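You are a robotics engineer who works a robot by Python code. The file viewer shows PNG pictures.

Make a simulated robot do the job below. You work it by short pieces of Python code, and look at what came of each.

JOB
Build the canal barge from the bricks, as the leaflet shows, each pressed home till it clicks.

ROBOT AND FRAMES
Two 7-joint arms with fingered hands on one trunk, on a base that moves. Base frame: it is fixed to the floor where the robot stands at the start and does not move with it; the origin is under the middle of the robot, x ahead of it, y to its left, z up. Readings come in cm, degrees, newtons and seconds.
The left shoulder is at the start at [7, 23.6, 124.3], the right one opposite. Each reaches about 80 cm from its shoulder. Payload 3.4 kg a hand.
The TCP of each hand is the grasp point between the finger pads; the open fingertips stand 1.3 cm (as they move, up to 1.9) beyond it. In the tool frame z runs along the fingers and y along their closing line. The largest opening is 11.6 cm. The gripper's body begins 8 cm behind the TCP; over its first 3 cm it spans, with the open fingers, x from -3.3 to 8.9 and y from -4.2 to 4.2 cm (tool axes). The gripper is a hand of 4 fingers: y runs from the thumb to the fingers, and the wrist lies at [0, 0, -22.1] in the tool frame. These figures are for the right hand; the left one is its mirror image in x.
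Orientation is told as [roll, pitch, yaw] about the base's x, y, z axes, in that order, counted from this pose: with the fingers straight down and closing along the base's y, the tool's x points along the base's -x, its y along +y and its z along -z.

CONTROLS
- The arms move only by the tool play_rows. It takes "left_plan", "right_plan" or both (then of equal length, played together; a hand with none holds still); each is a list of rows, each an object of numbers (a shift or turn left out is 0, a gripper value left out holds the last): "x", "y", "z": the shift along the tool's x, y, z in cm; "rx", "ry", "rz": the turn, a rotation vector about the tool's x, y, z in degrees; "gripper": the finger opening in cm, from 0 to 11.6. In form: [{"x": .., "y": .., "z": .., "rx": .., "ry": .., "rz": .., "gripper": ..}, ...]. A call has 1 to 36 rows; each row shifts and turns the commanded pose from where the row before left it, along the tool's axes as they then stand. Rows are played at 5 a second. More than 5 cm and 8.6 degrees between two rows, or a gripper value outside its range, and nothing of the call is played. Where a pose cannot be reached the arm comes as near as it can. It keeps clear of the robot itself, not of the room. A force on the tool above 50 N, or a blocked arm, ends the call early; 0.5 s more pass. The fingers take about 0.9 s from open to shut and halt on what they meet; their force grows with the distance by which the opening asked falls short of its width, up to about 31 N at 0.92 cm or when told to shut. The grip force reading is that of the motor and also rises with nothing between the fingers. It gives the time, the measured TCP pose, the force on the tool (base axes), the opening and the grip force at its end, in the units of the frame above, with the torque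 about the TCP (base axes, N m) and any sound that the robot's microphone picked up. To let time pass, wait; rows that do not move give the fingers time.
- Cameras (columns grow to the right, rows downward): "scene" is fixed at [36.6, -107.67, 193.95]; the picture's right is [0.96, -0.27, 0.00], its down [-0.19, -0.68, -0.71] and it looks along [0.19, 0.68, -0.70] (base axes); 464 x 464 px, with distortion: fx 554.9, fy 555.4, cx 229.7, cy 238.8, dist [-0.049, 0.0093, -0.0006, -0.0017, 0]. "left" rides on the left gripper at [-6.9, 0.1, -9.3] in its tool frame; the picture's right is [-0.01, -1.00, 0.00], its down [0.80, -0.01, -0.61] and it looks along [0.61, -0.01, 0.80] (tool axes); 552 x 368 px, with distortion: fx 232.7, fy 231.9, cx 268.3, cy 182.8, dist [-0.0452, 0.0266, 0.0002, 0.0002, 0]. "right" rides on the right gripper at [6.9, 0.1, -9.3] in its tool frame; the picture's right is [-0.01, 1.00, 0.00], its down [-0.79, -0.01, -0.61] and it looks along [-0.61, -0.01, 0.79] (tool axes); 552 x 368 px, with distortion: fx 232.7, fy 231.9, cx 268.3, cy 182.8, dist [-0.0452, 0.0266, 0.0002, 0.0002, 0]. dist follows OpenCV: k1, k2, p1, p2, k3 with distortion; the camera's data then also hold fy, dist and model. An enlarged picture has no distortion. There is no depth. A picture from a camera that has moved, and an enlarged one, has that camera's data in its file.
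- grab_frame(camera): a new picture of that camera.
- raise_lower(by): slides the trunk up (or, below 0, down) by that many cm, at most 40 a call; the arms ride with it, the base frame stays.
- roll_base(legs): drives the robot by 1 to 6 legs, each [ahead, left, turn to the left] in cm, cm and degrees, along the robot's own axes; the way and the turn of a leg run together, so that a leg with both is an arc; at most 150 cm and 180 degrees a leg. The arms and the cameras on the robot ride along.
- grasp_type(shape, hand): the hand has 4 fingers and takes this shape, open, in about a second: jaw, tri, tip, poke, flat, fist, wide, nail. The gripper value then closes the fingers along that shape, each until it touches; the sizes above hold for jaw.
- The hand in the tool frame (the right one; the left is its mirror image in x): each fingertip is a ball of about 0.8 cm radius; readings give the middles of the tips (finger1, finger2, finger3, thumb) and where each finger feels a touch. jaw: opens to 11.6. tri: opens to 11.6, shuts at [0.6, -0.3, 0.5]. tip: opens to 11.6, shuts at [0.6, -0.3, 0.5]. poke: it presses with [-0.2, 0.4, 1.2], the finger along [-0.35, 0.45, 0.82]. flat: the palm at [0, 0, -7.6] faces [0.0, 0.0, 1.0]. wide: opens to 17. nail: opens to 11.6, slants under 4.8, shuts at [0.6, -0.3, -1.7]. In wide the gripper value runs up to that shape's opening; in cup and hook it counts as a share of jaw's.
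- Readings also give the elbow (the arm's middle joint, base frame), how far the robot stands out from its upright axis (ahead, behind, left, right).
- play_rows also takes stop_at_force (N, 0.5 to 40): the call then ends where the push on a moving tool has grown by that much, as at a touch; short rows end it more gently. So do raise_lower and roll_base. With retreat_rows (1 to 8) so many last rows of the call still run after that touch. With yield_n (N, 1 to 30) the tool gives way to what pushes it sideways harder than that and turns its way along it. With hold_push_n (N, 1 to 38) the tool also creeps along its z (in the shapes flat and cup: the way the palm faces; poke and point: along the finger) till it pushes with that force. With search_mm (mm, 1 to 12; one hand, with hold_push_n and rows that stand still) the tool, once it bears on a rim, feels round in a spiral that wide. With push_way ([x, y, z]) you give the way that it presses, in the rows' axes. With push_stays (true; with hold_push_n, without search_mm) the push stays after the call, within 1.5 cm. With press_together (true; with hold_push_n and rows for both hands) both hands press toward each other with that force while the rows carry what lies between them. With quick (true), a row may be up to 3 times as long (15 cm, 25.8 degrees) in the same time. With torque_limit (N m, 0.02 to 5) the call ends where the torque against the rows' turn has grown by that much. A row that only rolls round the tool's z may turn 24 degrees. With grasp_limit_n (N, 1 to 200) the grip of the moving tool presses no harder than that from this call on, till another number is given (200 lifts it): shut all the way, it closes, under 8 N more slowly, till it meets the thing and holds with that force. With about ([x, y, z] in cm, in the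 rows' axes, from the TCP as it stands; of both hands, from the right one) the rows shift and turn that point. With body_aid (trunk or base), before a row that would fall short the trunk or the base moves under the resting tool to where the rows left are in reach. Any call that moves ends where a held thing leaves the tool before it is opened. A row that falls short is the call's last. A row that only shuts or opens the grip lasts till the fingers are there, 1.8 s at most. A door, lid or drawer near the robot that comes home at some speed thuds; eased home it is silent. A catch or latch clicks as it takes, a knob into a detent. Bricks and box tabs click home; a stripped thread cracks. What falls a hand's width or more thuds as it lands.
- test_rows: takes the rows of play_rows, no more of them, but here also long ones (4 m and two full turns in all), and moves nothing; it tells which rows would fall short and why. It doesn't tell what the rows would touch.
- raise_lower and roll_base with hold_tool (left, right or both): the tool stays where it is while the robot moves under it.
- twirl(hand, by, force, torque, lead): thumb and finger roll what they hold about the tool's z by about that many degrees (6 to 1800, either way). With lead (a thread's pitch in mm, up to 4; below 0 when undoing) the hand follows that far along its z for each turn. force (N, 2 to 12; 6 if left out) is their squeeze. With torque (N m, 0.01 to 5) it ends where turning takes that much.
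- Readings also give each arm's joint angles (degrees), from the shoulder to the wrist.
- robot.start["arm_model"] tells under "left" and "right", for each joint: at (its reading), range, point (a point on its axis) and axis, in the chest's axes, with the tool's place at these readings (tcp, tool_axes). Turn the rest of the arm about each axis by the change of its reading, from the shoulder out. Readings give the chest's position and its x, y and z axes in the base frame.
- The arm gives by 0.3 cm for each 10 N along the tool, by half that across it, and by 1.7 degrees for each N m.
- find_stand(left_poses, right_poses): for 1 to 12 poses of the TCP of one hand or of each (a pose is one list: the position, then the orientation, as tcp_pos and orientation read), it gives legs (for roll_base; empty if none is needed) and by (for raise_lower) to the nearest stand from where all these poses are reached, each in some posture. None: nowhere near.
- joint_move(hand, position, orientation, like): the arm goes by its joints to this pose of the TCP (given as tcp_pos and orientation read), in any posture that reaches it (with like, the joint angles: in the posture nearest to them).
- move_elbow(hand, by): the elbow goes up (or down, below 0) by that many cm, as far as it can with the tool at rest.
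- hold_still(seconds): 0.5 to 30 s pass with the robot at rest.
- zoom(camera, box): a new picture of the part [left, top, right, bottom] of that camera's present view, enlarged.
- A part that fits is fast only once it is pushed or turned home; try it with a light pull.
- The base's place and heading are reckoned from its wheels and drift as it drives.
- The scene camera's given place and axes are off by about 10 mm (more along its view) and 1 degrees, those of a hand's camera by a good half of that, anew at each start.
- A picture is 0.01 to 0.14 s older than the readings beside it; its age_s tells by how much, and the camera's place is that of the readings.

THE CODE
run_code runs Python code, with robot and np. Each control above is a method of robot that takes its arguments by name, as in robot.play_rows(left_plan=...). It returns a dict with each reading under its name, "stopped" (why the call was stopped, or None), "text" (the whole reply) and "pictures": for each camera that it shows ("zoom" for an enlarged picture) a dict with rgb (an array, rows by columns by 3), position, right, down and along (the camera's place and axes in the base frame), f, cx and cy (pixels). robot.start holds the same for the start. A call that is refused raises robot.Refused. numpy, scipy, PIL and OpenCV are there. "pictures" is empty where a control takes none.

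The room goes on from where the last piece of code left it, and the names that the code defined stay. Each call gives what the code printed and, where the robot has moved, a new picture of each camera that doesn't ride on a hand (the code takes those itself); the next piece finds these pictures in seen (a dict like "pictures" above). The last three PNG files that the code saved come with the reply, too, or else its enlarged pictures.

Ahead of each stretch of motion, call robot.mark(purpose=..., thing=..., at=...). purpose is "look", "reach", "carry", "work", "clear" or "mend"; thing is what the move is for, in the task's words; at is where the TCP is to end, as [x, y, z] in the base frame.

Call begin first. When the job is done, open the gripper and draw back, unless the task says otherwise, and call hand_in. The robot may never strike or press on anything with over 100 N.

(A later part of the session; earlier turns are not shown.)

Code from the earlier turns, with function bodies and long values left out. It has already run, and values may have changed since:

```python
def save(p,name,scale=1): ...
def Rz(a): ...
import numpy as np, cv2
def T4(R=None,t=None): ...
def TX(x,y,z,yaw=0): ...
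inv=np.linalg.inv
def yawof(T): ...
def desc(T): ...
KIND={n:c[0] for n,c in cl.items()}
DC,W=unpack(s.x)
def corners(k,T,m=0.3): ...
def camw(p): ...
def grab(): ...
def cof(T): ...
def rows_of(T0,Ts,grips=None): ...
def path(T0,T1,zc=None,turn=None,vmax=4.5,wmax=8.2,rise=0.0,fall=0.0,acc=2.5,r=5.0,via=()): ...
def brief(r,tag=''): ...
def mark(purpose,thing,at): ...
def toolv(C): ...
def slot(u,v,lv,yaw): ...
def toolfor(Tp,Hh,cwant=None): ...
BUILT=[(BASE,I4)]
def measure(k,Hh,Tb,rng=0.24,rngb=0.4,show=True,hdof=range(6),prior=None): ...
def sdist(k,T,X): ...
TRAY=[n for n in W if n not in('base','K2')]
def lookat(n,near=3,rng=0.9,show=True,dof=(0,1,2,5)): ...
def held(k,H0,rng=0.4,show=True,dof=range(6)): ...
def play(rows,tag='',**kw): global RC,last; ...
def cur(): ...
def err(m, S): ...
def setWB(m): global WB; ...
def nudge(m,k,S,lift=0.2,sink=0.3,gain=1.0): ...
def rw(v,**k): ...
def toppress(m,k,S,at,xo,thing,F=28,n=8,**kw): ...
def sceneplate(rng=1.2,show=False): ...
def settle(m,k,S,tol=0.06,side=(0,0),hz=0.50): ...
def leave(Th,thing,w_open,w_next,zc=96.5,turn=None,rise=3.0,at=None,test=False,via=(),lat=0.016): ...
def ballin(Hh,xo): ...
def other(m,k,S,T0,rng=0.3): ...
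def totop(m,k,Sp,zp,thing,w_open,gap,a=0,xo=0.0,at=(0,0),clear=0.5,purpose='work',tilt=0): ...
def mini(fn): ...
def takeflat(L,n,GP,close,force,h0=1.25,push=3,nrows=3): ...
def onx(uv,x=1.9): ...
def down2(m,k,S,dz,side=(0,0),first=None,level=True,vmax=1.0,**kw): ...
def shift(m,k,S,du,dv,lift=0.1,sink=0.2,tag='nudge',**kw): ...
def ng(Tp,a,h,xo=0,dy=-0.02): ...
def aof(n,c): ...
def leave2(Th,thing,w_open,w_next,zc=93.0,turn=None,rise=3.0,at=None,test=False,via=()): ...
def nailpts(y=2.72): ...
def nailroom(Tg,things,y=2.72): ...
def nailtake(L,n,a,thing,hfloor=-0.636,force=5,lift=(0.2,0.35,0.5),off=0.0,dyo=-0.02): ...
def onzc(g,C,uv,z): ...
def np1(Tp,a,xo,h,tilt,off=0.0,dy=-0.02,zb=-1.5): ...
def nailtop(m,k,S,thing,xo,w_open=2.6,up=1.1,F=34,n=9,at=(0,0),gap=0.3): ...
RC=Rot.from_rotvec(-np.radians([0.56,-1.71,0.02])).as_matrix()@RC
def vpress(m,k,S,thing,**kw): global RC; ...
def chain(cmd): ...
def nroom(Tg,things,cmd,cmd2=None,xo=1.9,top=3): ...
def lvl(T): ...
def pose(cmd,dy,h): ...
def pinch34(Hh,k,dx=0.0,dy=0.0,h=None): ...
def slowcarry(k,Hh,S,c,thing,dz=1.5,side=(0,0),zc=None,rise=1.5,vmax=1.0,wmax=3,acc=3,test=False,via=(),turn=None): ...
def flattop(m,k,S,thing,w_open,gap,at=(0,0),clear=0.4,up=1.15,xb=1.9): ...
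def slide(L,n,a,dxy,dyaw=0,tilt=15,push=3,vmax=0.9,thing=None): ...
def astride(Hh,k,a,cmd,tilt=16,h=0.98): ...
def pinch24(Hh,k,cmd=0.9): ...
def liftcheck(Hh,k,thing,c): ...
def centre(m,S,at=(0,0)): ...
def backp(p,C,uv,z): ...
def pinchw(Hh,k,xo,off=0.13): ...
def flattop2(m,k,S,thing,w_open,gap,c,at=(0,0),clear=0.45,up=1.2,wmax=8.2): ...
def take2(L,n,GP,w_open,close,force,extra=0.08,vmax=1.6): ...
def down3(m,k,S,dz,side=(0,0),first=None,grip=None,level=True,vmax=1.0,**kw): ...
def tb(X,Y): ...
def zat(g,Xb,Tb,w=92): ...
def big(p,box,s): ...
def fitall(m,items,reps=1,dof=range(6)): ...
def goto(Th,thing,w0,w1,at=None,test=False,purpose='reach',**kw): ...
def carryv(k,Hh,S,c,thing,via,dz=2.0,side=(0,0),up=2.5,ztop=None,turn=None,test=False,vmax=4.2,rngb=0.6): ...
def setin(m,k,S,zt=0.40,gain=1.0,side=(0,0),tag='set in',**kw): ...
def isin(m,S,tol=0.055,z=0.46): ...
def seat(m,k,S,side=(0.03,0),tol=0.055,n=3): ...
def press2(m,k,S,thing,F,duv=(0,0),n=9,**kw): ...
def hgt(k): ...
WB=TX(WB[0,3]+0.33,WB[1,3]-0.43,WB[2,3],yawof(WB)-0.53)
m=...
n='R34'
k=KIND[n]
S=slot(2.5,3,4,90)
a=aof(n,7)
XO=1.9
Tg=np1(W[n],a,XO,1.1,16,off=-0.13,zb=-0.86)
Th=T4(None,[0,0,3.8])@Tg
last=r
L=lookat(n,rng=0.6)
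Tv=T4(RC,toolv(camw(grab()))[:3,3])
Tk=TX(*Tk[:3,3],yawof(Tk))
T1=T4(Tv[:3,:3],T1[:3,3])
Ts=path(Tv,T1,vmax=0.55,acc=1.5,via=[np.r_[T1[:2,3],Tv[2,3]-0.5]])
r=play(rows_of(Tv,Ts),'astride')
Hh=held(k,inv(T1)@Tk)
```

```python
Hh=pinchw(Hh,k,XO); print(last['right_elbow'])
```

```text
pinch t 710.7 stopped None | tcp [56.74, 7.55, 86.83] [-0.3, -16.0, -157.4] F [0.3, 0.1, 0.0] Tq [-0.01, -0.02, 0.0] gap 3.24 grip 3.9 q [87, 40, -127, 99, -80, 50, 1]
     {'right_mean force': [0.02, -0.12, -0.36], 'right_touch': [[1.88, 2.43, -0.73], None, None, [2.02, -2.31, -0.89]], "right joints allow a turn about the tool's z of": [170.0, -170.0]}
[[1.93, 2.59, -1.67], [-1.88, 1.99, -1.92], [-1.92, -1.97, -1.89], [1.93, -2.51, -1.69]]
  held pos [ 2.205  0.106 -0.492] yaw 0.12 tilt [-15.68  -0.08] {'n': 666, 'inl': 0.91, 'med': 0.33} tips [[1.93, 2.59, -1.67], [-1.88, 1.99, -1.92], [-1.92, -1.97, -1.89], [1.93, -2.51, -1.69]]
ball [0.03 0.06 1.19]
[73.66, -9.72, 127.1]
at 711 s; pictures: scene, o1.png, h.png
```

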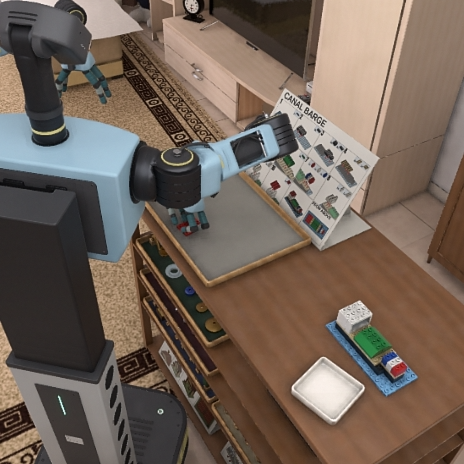

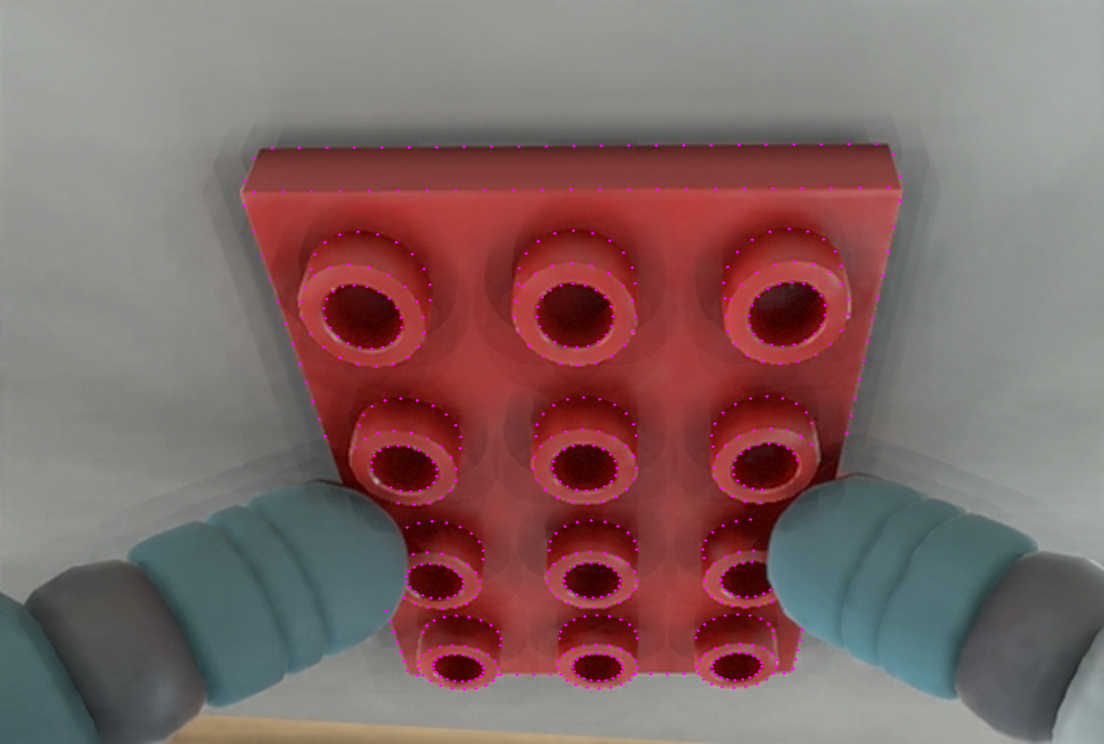

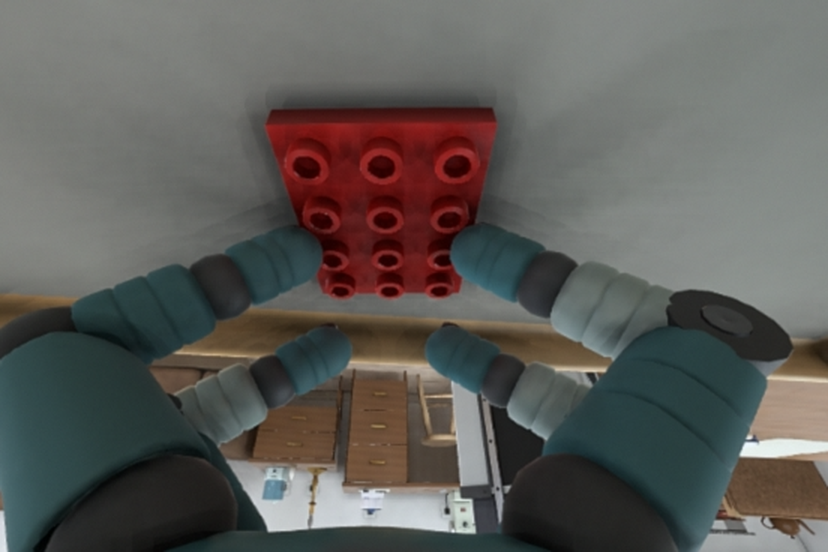

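```python
r=play([{'gripper':2.1},{'z':0},{'z':0}],'pinch',grasp_limit_n=8); print(r['right_fingertips'])
Hh=held(k,Hh,rng=0.3); print('ball',ballin(Hh,XO))
```

```text
pinch t 711.5 stopped None | tcp [56.74, 7.55, 86.83] [-0.3, -16.0, -157.4] F [0.4, 0.1, -0.2] Tq [-0.01, 0.0, 0.02] gap 3.25 grip 3.4 q [87, 40, -127, 99, -80, 50, 1]
     {'right_mean force': [0.08, 0.27, 0.09], 'right_touch': [[1.85, 2.4, -0.8], None, None, [2.06, -2.31, -0.91]], "right joints allow a turn about the tool's z of": [170.0, -170.0]}
[[1.93, 2.59, -1.67], [-1.88, 2.08, -1.88], [-1.91, -2.12, -1.95], [1.93, -2.51, -1.69]]
  held pos [ 2.206  0.106 -0.493] yaw 0.13 tilt [-15.77  -0.06] {'n': 667, 'inl': 0.93, 'med': 0.33} tips [[1.93, 2.59, -1.67], [-1.88, 2.08, -1.88], [-1.91, -2.12, -1.95], [1.93, -2.51, -1.69]]
ball [0.03 0.06 1.19]
at 712 s; pictures: scene, o1.png, h.png
```

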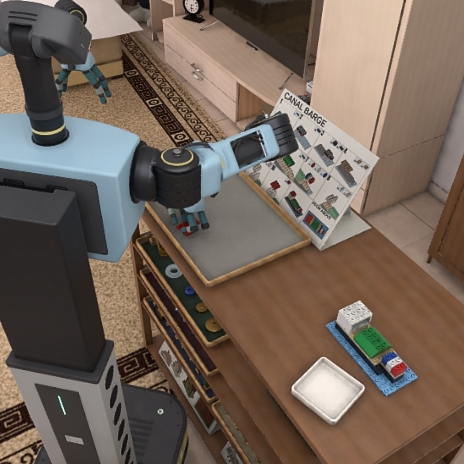

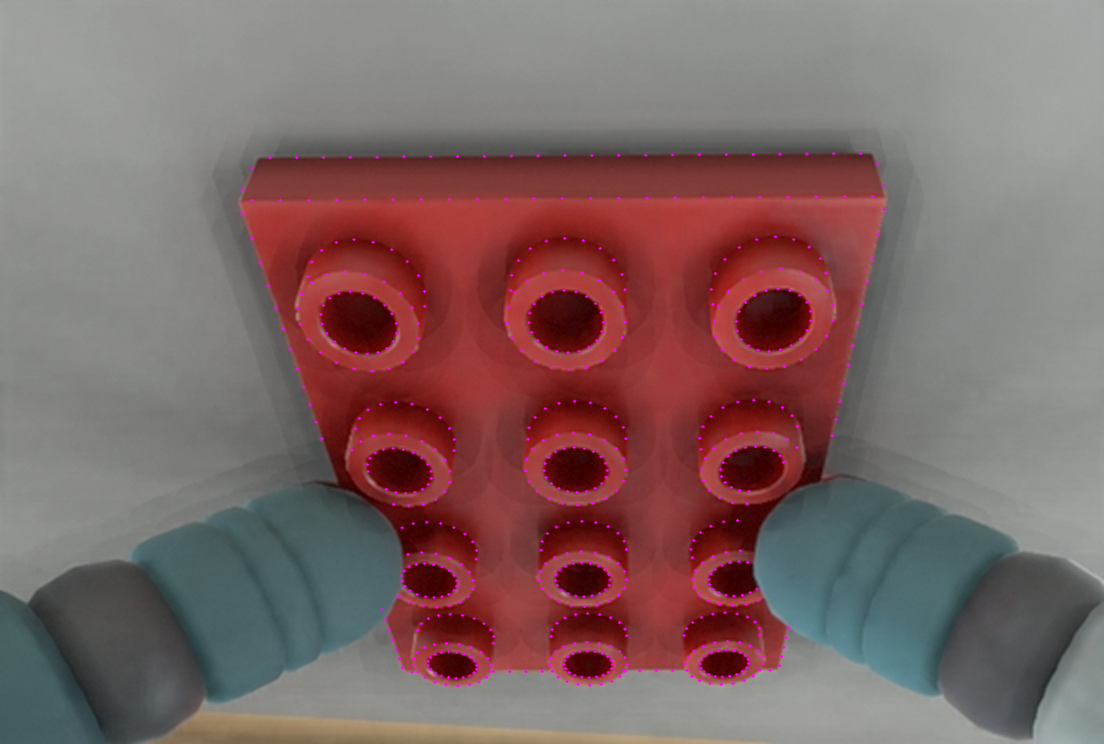

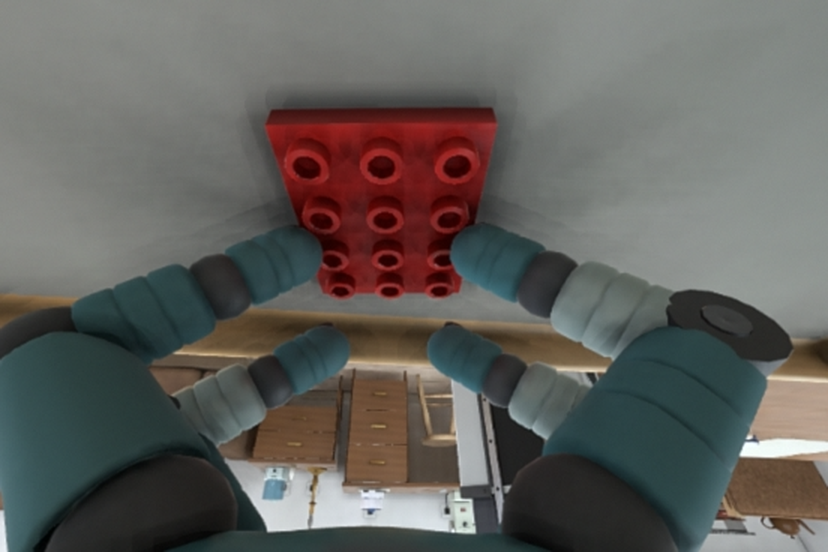

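```python
u=RC.T@np.array([0,0,1.])
r=play([rw(-u*0.1),rw(-u*0.1),{'z':0},{'z':0}],'pinch'); print(r['right_fingertips'])
Hh=held(k,Hh,rng=0.3); print('ball',ballin(Hh,XO))
```

```text
pinch t 712.8 stopped None | tcp [56.8, 7.61, 86.62] [-0.2, -15.8, -157.4] F [-0.7, 1.0, 5.6] Tq [0.02, -0.11, 0.0] gap 3.06 grip 8.0 q [87, 40, -127, 99, -80, 50, 2]
     {'right_mean force': [-0.97, 0.09, 5.28], 'right_touch': [[1.84, 2.45, -0.89], None, None, [2.01, -2.3, -0.89]], "right joints allow a turn about the tool's z of": [170.0, -170.0]}
[[1.87, 2.43, -1.65], [-1.89, 1.62, -1.98], [-1.89, -1.67, -2.04], [1.93, -2.51, -1.69]]
  held pos [ 2.201  0.079 -0.529] yaw 0.13 tilt [-15.76  -0.12] {'n': 653, 'inl': 0.9, 'med': 0.32} tips [[1.87, 2.43, -1.65], [-1.89, 1.62, -1.98], [-1.89, -1.67, -2.04], [1.93, -2.51, -1.69]]
ball [-0.01  0.12  1.15]
at 713 s; pictures: scene, o1.png, h.png
```

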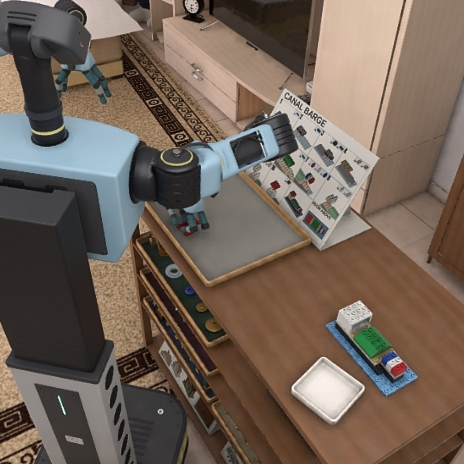

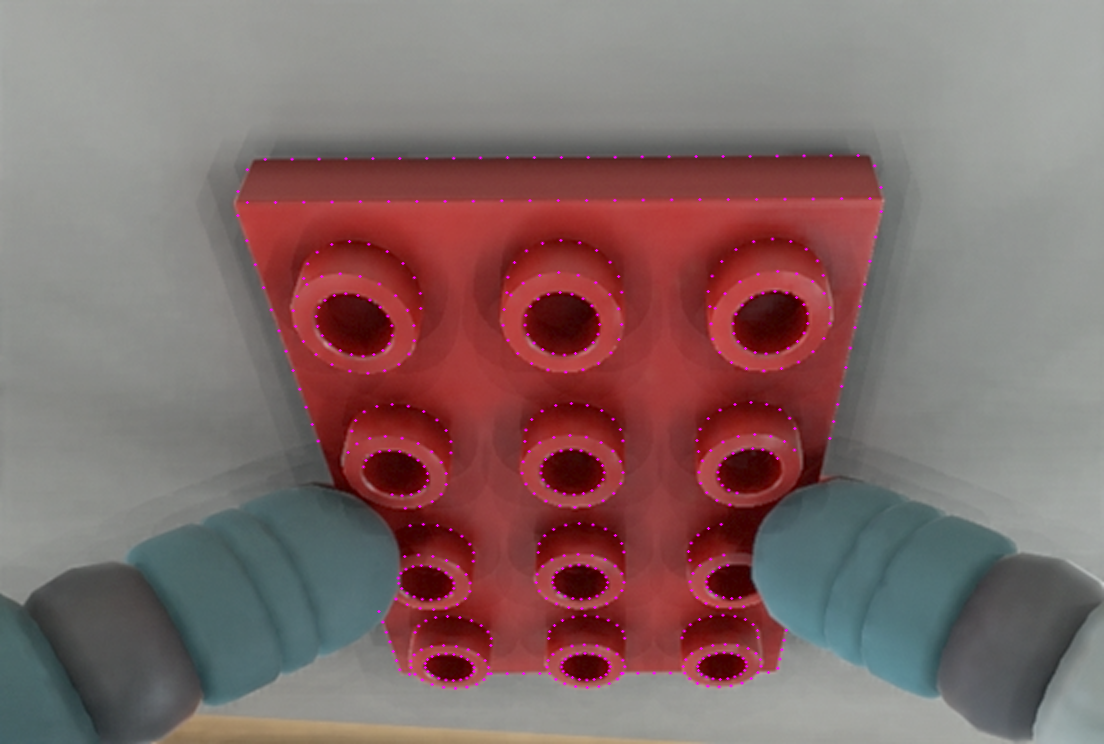

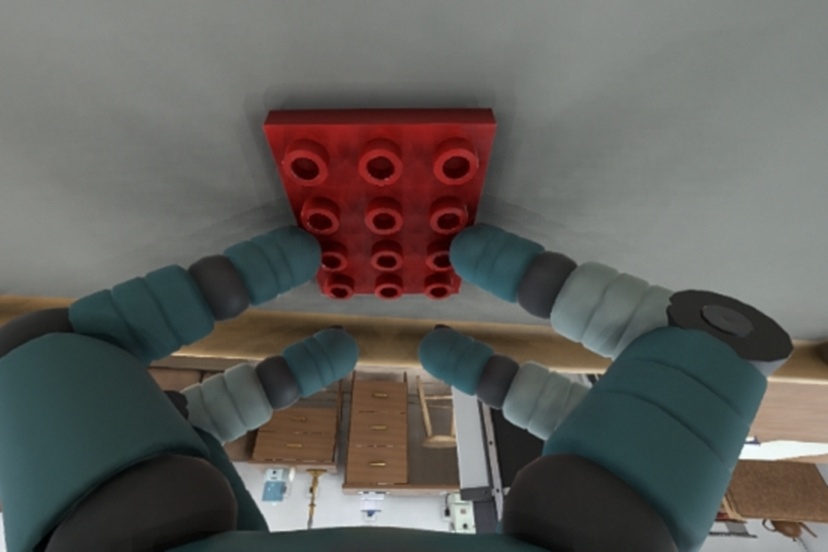

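```python
TRAY.remove(n); u=RC.T@np.array([0,0,1.])
Tend=toolfor(WB@TX(0,0,1.4)@S,Hh,-1.5); mark('carry','red 3x4 plate',Tend[:3,3]-[0,0,1.4])
T0=T4(None,[0,0,0.15])@cur(); P1=np.r_[tb(65,-18),89.0]; T1=T4(Rz(-3)@T0[:3,:3],P1)
Ts=path(T0,T1,via=[T0[:3,3]+[0,0,1.6]],vmax=1.0,acc=4,r=1.0)
rows=[rw(u*0.05),rw(u*0.05),rw(u*0.06),rw(u*0.07),rw(u*0.07)]+rows_of(T0,Ts); print(len(rows))
r=play(rows,'carry'); print(r['right_elbow'])
if not r['stopped']: Hh=held(k,Hh,rng=0.3); print('ball',ballin(Hh,XO))
```

```text
24
carry t 717.9 stopped None | tcp [67.53, -0.01, 89.3] [0.2, -15.9, -160.6] F [-0.4, 0.7, -0.3] Tq [0.0, -0.02, 0.0] gap 3.25 grip 3.7 q [88, 66, -123, 106, -84, 60, -12]
     {'right_touch': [[1.97, 2.41, -0.84], None, None, [1.89, -2.27, -0.84]], "right joints allow a turn about the tool's z of": [190.0, -150.0]}
[76.91, -21.84, 127.55]
  held pos [ 2.194  0.093 -0.47 ] yaw 0.31 tilt [-14.55   0.62] {'n': 673, 'inl': 0.9, 'med': 0.33} tips [[1.82, 2.57, -1.67], [-1.94, 2.07, -1.93], [-1.9, -2.14, -1.76], [1.93, -2.51, -1.69]]
ball [-0.04  0.08  1.22]
at 718 s; pictures: scene, o1.png, h.png
```

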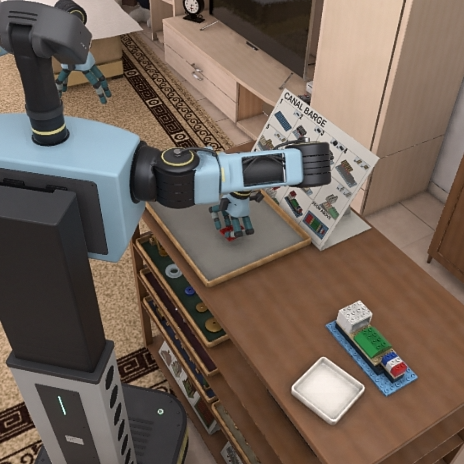

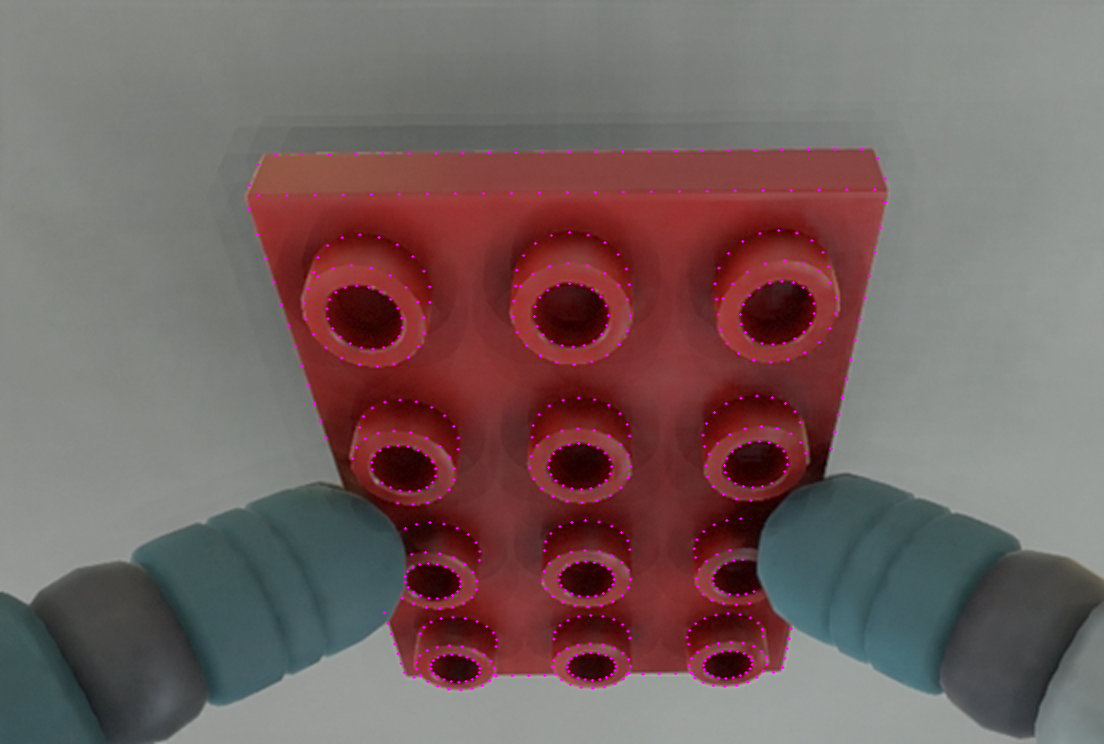

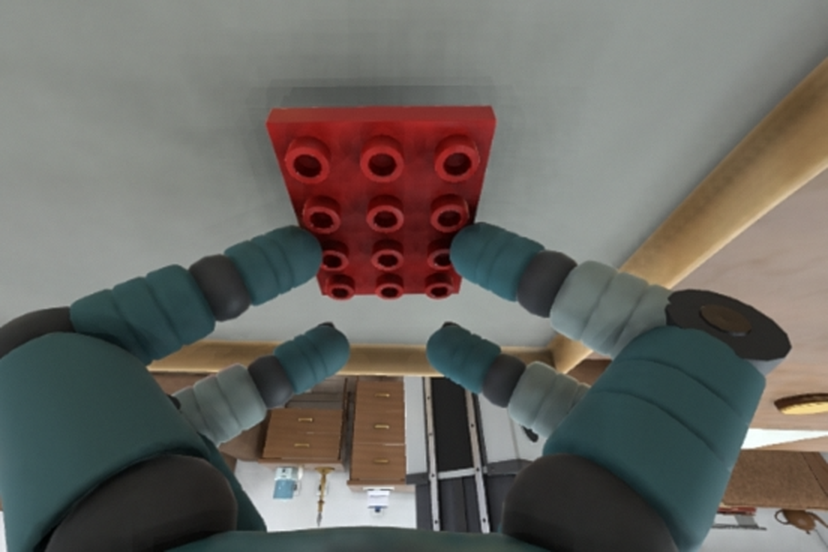

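```python
T0=cur(); T1=T4(Rz(-4)@T0[:3,:3],np.r_[tb(71,-41),89.5])
Ts=path(T0,T1,vmax=1.0,acc=5); rows=rows_of(T0,Ts); print(len(rows),robot.test_rows(right_plan=rows)['text'].split('\n')[0])
r=play(rows,'carry'); print(r['right_elbow'])
if not r['stopped']: Hh=held(k,Hh,rng=0.3); print('ball',ballin(Hh,XO))
```

```text
29 every row is in reach
carry t 724.7 stopped None | tcp [79.37, -20.4, 89.21] [-0.2, -15.9, -164.7] F [-0.1, 0.4, -0.5] Tq [0.0, 0.04, 0.01] gap 3.25 grip 3.2 q [83, 104, -120, 104, -85, 66, -46]
     {'right_touch': [[1.93, 2.39, -0.86], None, None, [1.88, -2.32, -0.87]], "right joints allow a turn about the tool's z of": [220.0, -120.0]}
[71.82, -38.64, 129.07]
  held pos [ 2.195  0.095 -0.464] yaw 0.24 tilt [-14.21   0.55] {'n': 674, 'inl': 0.93, 'med': 0.31} tips [[1.82, 2.57, -1.67], [-1.94, 2.07, -1.93], [-1.9, -2.14, -1.76], [1.93, -2.51, -1.69]]
ball [-0.04  0.08  1.22]
at 725 s; pictures: scene, o1.png, h.png
```

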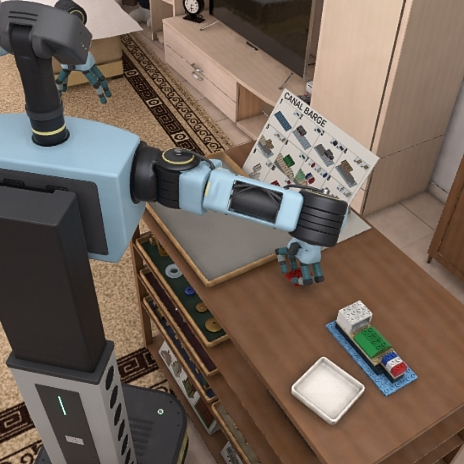

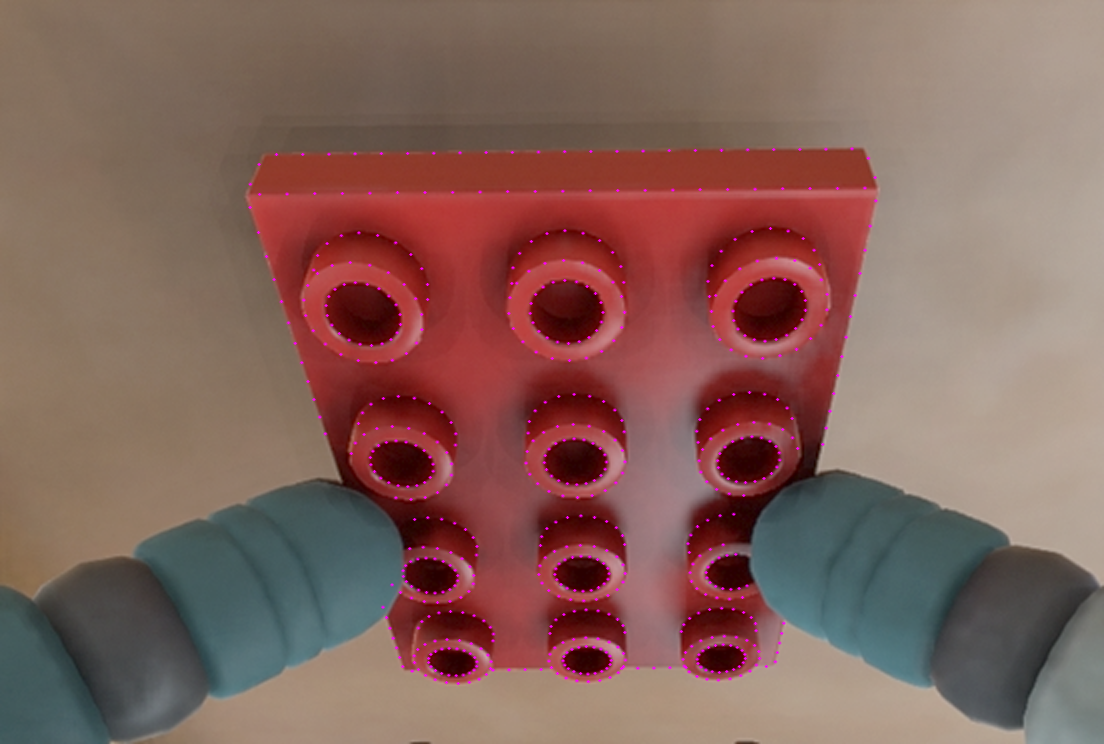

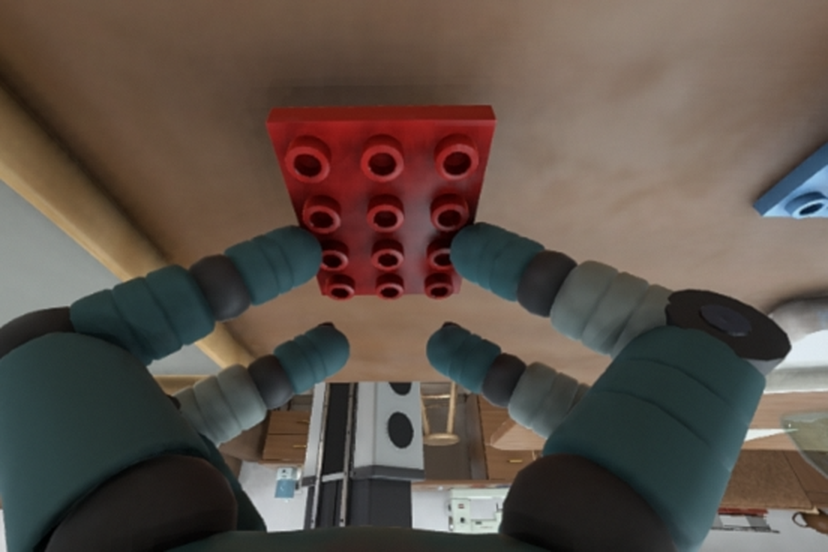

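```python
T0=cur(); T1=toolfor(WB@TX(0,0,1.25)@S,Hh,-1.5)
Ts=path(T0,T1,via=[np.r_[tb(72,-48),T1[2,3]+0.25]],vmax=0.95,acc=5); rows=rows_of(T0,Ts)
print(len(rows),robot.test_rows(right_plan=rows)['text'].split('\n')[0]); 
th={i:(k_,WB@S_) for i,(k_,S_) in enumerate(BUILT[-3:])}
print(min(min(r_[0] for r_ in nroom(T,th,3.5,top=30) if r_[1]!='rim') for T in Ts), min(float(sdist(k_,T_,corners(k,T@Hh,0)).min()) for T in Ts for k_,T_ in th.values()))
r=play(rows,'carry'); print(r['right_elbow'])
if not r['stopped']:
    m=measure(k,Hh,WB,rngb=0.6); print('  error',desc(err(m,S)),'ball',ballin(m['Hh'],XO)); save(m['g'],'h.png',1.5)
```

```text
26 every row is in reach
1.31 0.9111974068015259
carry t 730.1 stopped None | tcp [86.38, -37.52, 94.46] [0.7, -14.3, -166.2] F [-0.8, 1.0, 1.0] Tq [-0.04, -0.01, -0.01] gap 3.22 grip 4.4 q [84, 123, -111, 90, -84, 78, -76]
     {'right_touch': [[1.94, 2.34, -0.77], None, None, [1.86, -2.3, -0.77]], "right joints allow a turn about the tool's z of": [250.0, -90.0]}
[65.37, -45.2, 129.73]
  held pos [ 2.201  0.075 -0.471] yaw 0.17 tilt [-14.2    0.16] {'n': 668, 'inl': 0.9, 'med': 0.35} | plate pos [ 90.245 -44.352  86.084] yaw -76.19 tilt [ 0.06 -0.05] {'n': 1676, 'inl': 0.85, 'med': 0.46}
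  error pos [-0.177  0.116  1.277] yaw -0.06 tilt [-0.78 -0.12] ball [-0.01  0.06  1.2 ]
at 730 s; pictures: scene, o1.png, h.png
```

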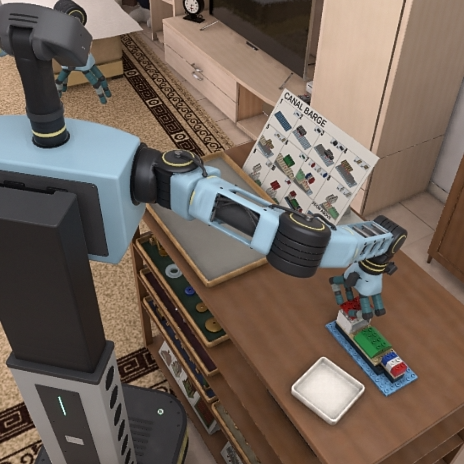

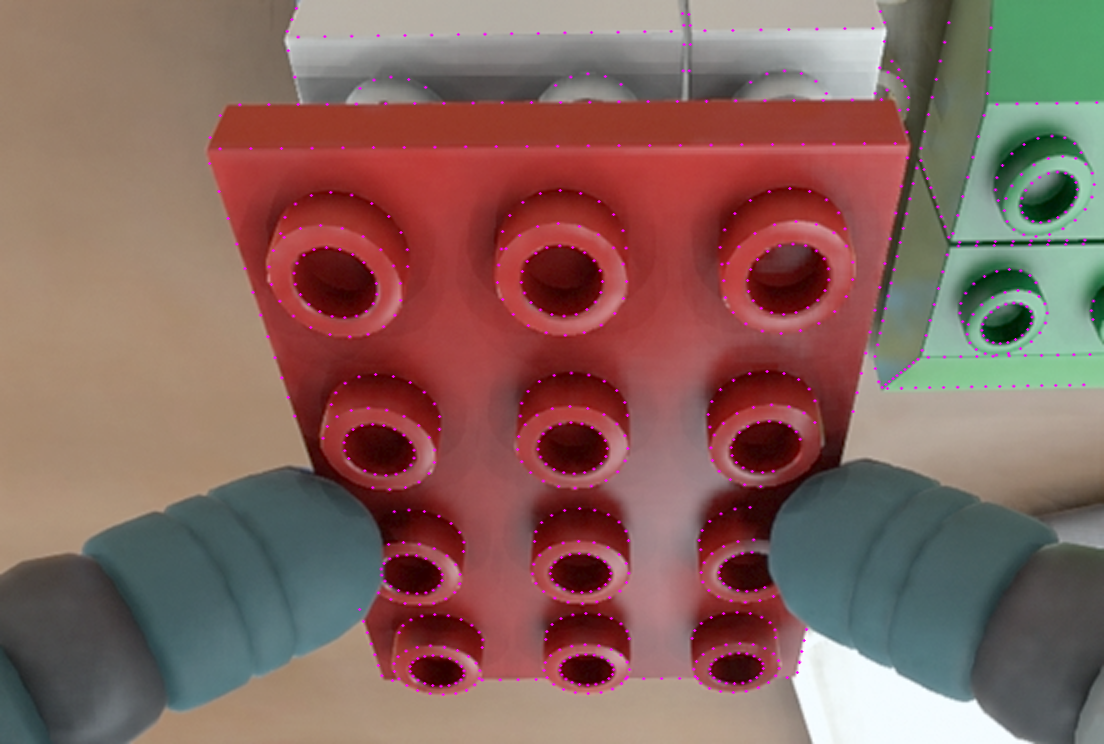

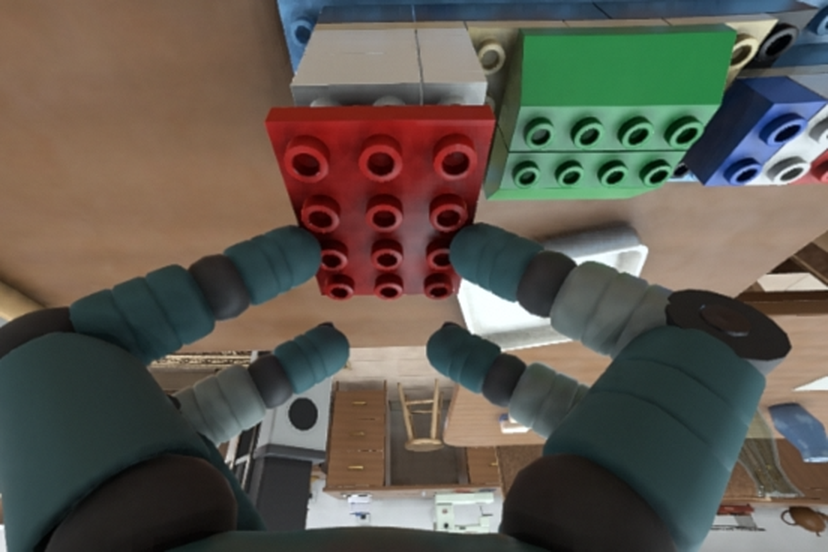

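```python
m=down3(m,k,S,0.62,side=(0,0.03),first=(0.9,(0,0.03)),level=True,vmax=0.5)
```

```text
lower t 731.1 stopped None | tcp [86.42, -37.89, 93.83] [0.0, -14.3, -166.0] F [0.1, 0.8, 0.6] Tq [-0.02, 0.01, 0.01] gap 3.22 grip 3.5 q [84, 123, -113, 88, -83, 77, -78]
     {'right_touch': [[1.86, 2.43, -0.74], None, None, [1.84, -2.3, -0.78]], "right joints allow a turn about the tool's z of": [250.0, -90.0]}
  held pos [ 2.202  0.076 -0.472] yaw 0.14 tilt [-14.19   0.14] {'n': 669, 'inl': 0.91, 'med': 0.37} | plate pos [ 90.201 -44.187  86.072] yaw -76.26 tilt [-0.02 -0.18] {'n': 1790, 'inl': 0.86, 'med': 0.43}
  error pos [0.204 0.078 0.62 ] yaw -0.00 tilt [-0.1   0.12] tips [[1.9, 2.54, -1.65], [-1.94, 2.07, -1.93], [-1.9, -2.14, -1.76], [1.93, -2.51, -1.69]]
at 731 s; pictures: scene, o1.png
```

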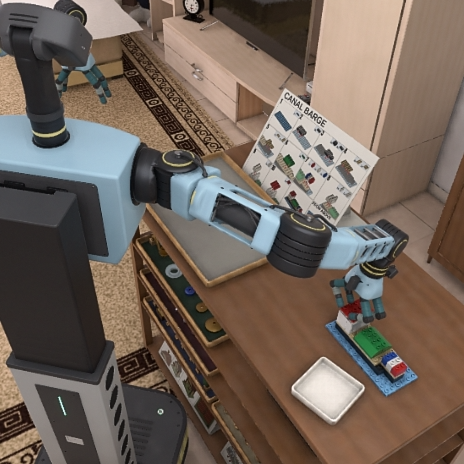

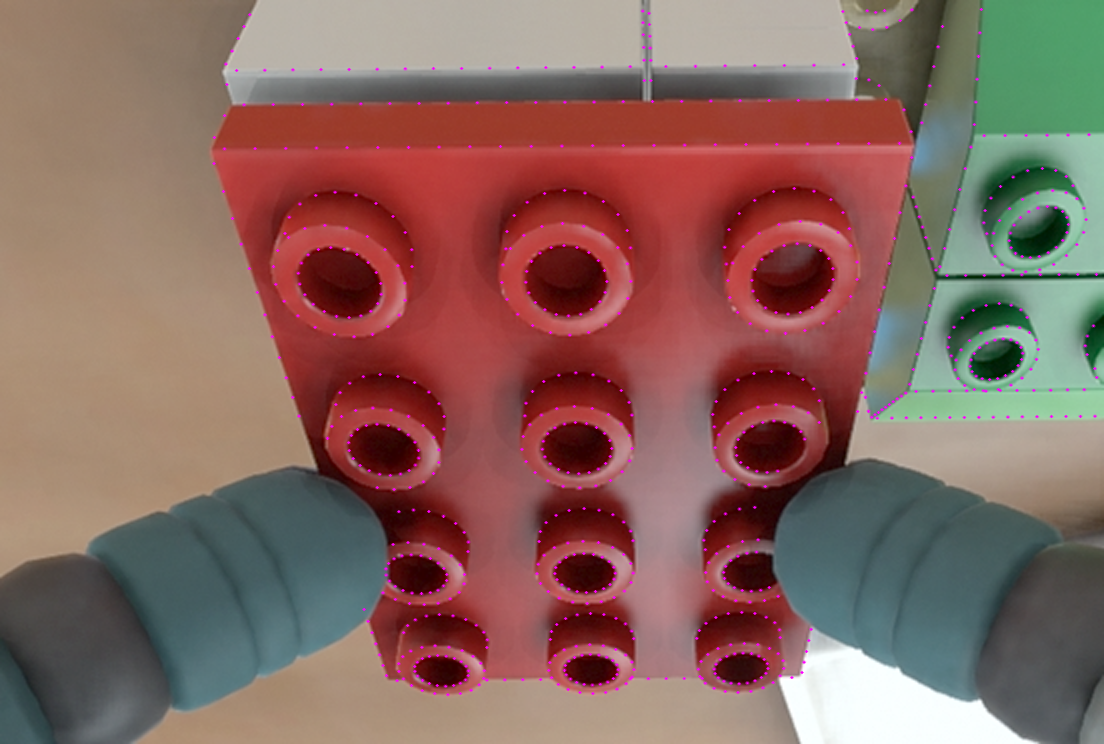

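```python
m=shift(m,k,S,-0.18,-0.04,lift=0,sink=0.08,tag='line up')
```

```text
line up t 732.2 stopped None | tcp [86.48, -37.7, 93.79] [0.1, -14.3, -166.0] F [-0.3, 0.2, -0.4] Tq [-0.02, 0.02, 0.01] gap 3.22 grip 3.4 q [84, 123, -113, 89, -83, 76, -77]
     {'right_touch': [[1.89, 2.37, -0.84], None, None, [1.9, -2.3, -0.83]], "right joints allow a turn about the tool's z of": [250.0, -90.0]}
  held pos [ 2.201  0.075 -0.47 ] yaw 0.15 tilt [-14.18   0.15] {'n': 669, 'inl': 0.9, 'med': 0.37} | plate pos [ 90.169 -44.116  86.027] yaw -76.20 tilt [ 0.01 -0.19] {'n': 1636, 'inl': 0.86, 'med': 0.46}
  error pos [-0.08   0.043  0.598] yaw -0.04 tilt [-0.12  0.08]
at 732 s; pictures: scene, o1.png
```

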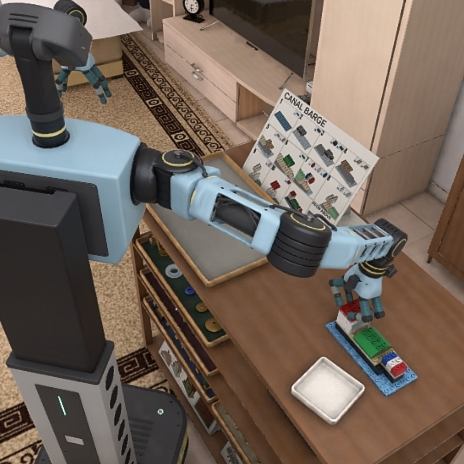

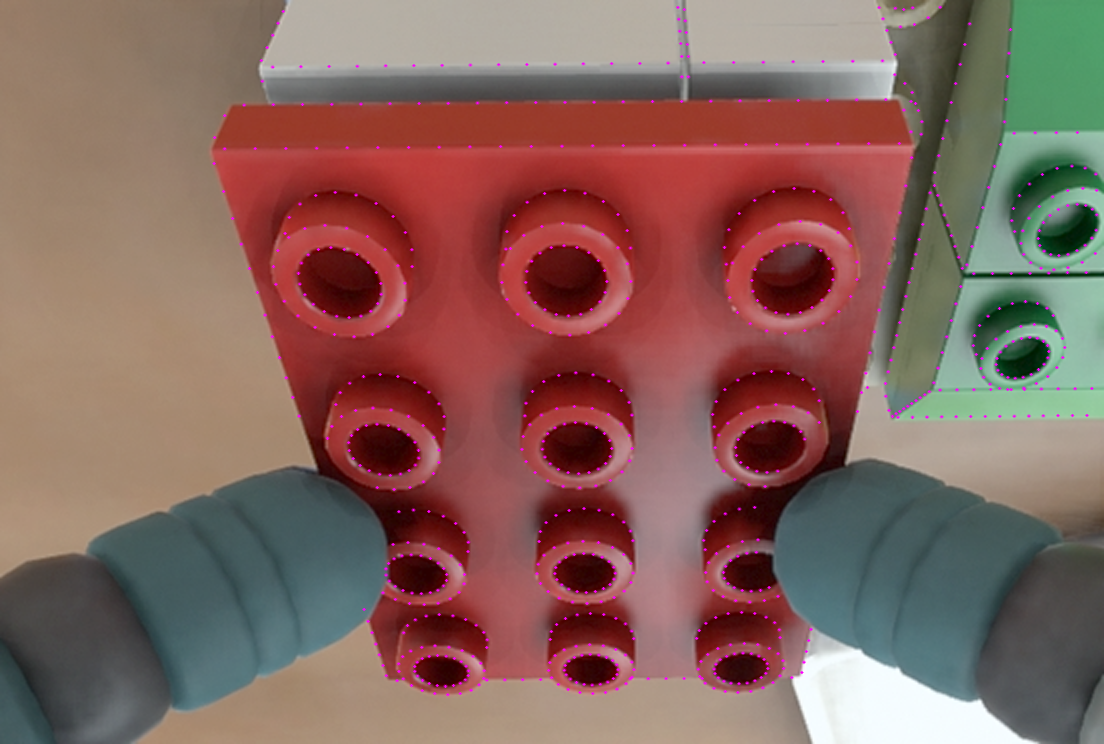

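```python
m=shift(m,k,S,0.04,-0.01,lift=0,sink=0.2,tag='set in')
```

```text
set in t 733.2 stopped None | tcp [86.23, -37.81, 93.62] [0.1, -14.3, -166.0] F [0.2, -0.1, 0.7] Tq [-0.05, 0.0, 0.0] gap 3.22 grip 3.9 q [84, 123, -113, 89, -83, 76, -77]
     {'right_touch': [[1.9, 2.42, -0.8], None, None, [1.89, -2.4, -0.83]], "right joints allow a turn about the tool's z of": [250.0, -90.0]}
  held pos [ 2.203  0.076 -0.473] yaw 0.16 tilt [-14.2    0.15] {'n': 669, 'inl': 0.9, 'med': 0.37} | plate pos [ 90.301 -44.318  86.019] yaw -76.31 tilt [ 0.   -0.23] {'n': 1781, 'inl': 0.85, 'med': 0.43}
  error pos [-0.064  0.019  0.438] yaw -0.02 tilt [-0.12  0.03]
at 733 s; pictures: scene, o1.png
```

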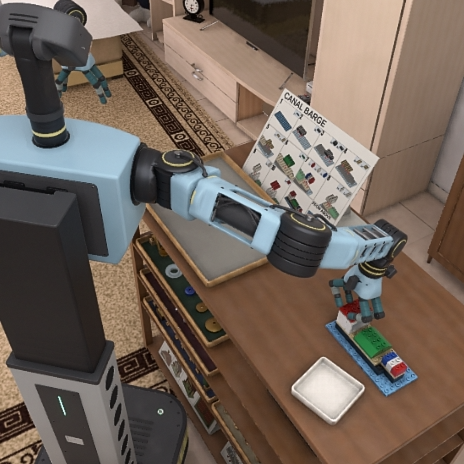

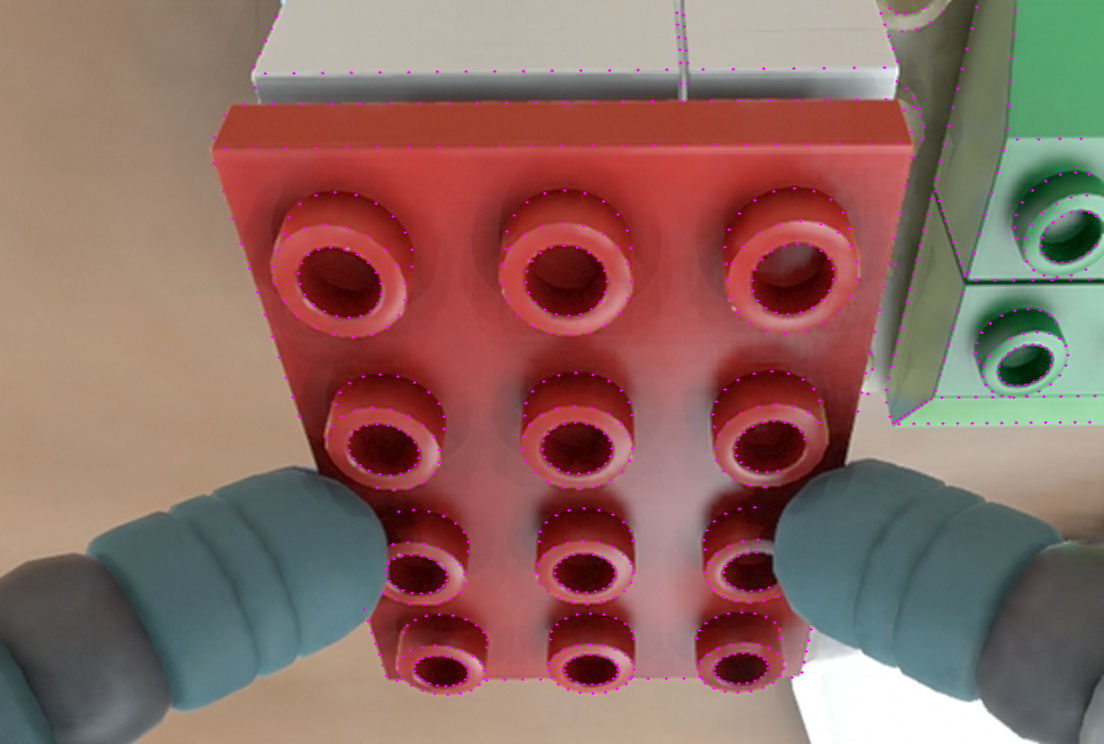

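```python
m=shift(m,k,S,0.055,0.0,lift=0,sink=0.16,tag='set in')
```

```text
set in t 734.6 stopped None | tcp [86.33, -37.71, 93.56] [0.1, -14.1, -166.2] F [-0.8, -0.6, 4.2] Tq [0.01, -0.08, -0.03] gap 3.18 grip 6.4 q [84, 123, -113, 88, -83, 76, -78]
     {'right_touch': [[1.92, 2.36, -0.8], None, None, [1.92, -2.33, -0.81]], "right joints allow a turn about the tool's z of": [250.0, -90.0]}
  held pos [ 2.206  0.07  -0.488] yaw -0.02 tilt [-14.3    0.03] {'n': 666, 'inl': 0.9, 'med': 0.39} | plate pos [ 90.155 -44.322  86.042] yaw -76.14 tilt [ 0.01 -0.22] {'n': 1524, 'inl': 0.83, 'med': 0.51}
  error pos [-0.003  0.035  0.373] yaw -0.00 tilt [-0.25 -0.14]
at 735 s; pictures: scene, o1.png
```

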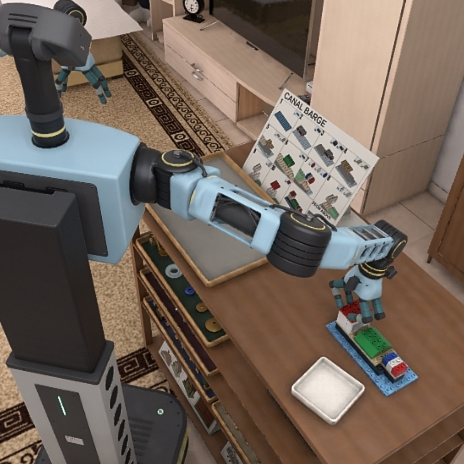

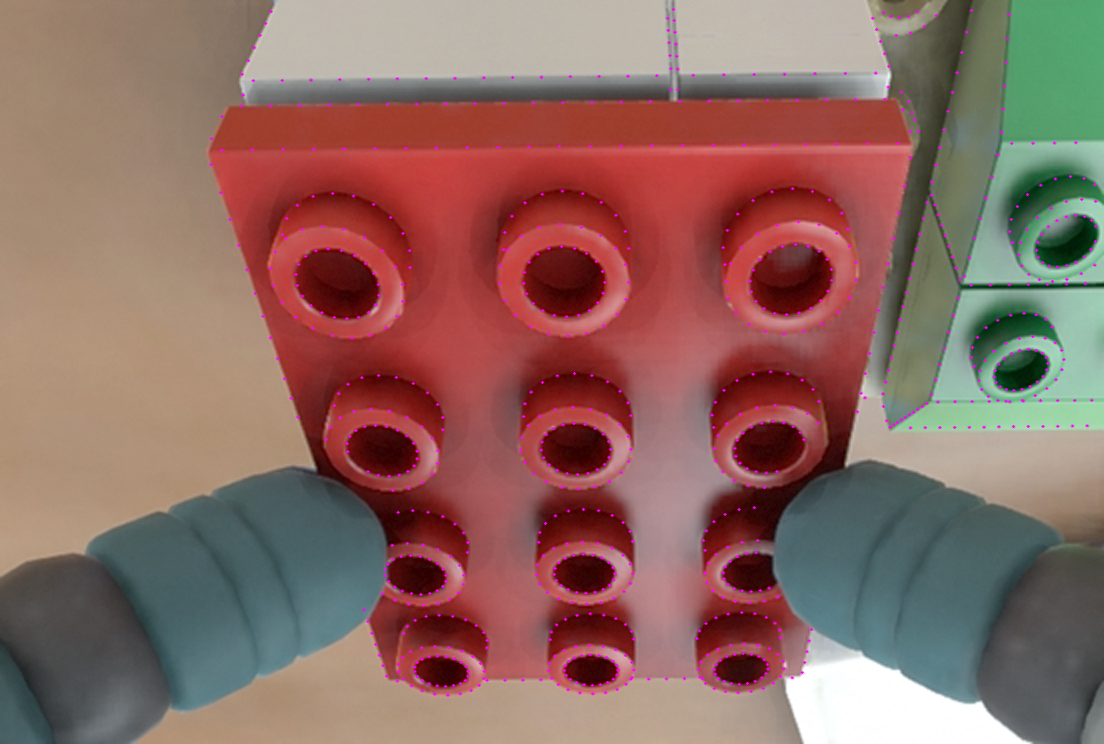

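```python
m=flattop(m,k,S,'red 3x4 plate',4.4,1.9)
```

```text
over top t 737.6 stopped None | tcp [88.51, -37.36, 94.22] [-0.1, -0.2, -166.1] F [0.5, -0.4, 0.3] Tq [-0.03, -0.04, -0.02] gap 1.83 grip 0.1 q [83, 130, -111, 97, -89, 64, -74]
     {"right joints allow a turn about the tool's z of": [250.0, -90.0]}
  held pos [0.071 0.109 0.492] yaw 0.06 tilt [-0.46  8.73] {'n': 521, 'inl': 0.82, 'med': 0.38} | plate pos [ 90.225 -44.254  86.024] yaw -76.11 tilt [ 0.01 -0.14] {'n': 3081, 'inl': 0.93, 'med': 0.35}
  error pos [0.029 0.016 0.583] yaw -0.03 tilt [ 8.7  -0.13] balls over [[1.56, 1.86, 2.78], [1.47, -2.01, 2.91], [-1.69, -1.95, 2.9], [-1.77, 1.79, 2.71]]
at 738 s; pictures: scene, o1.png
```

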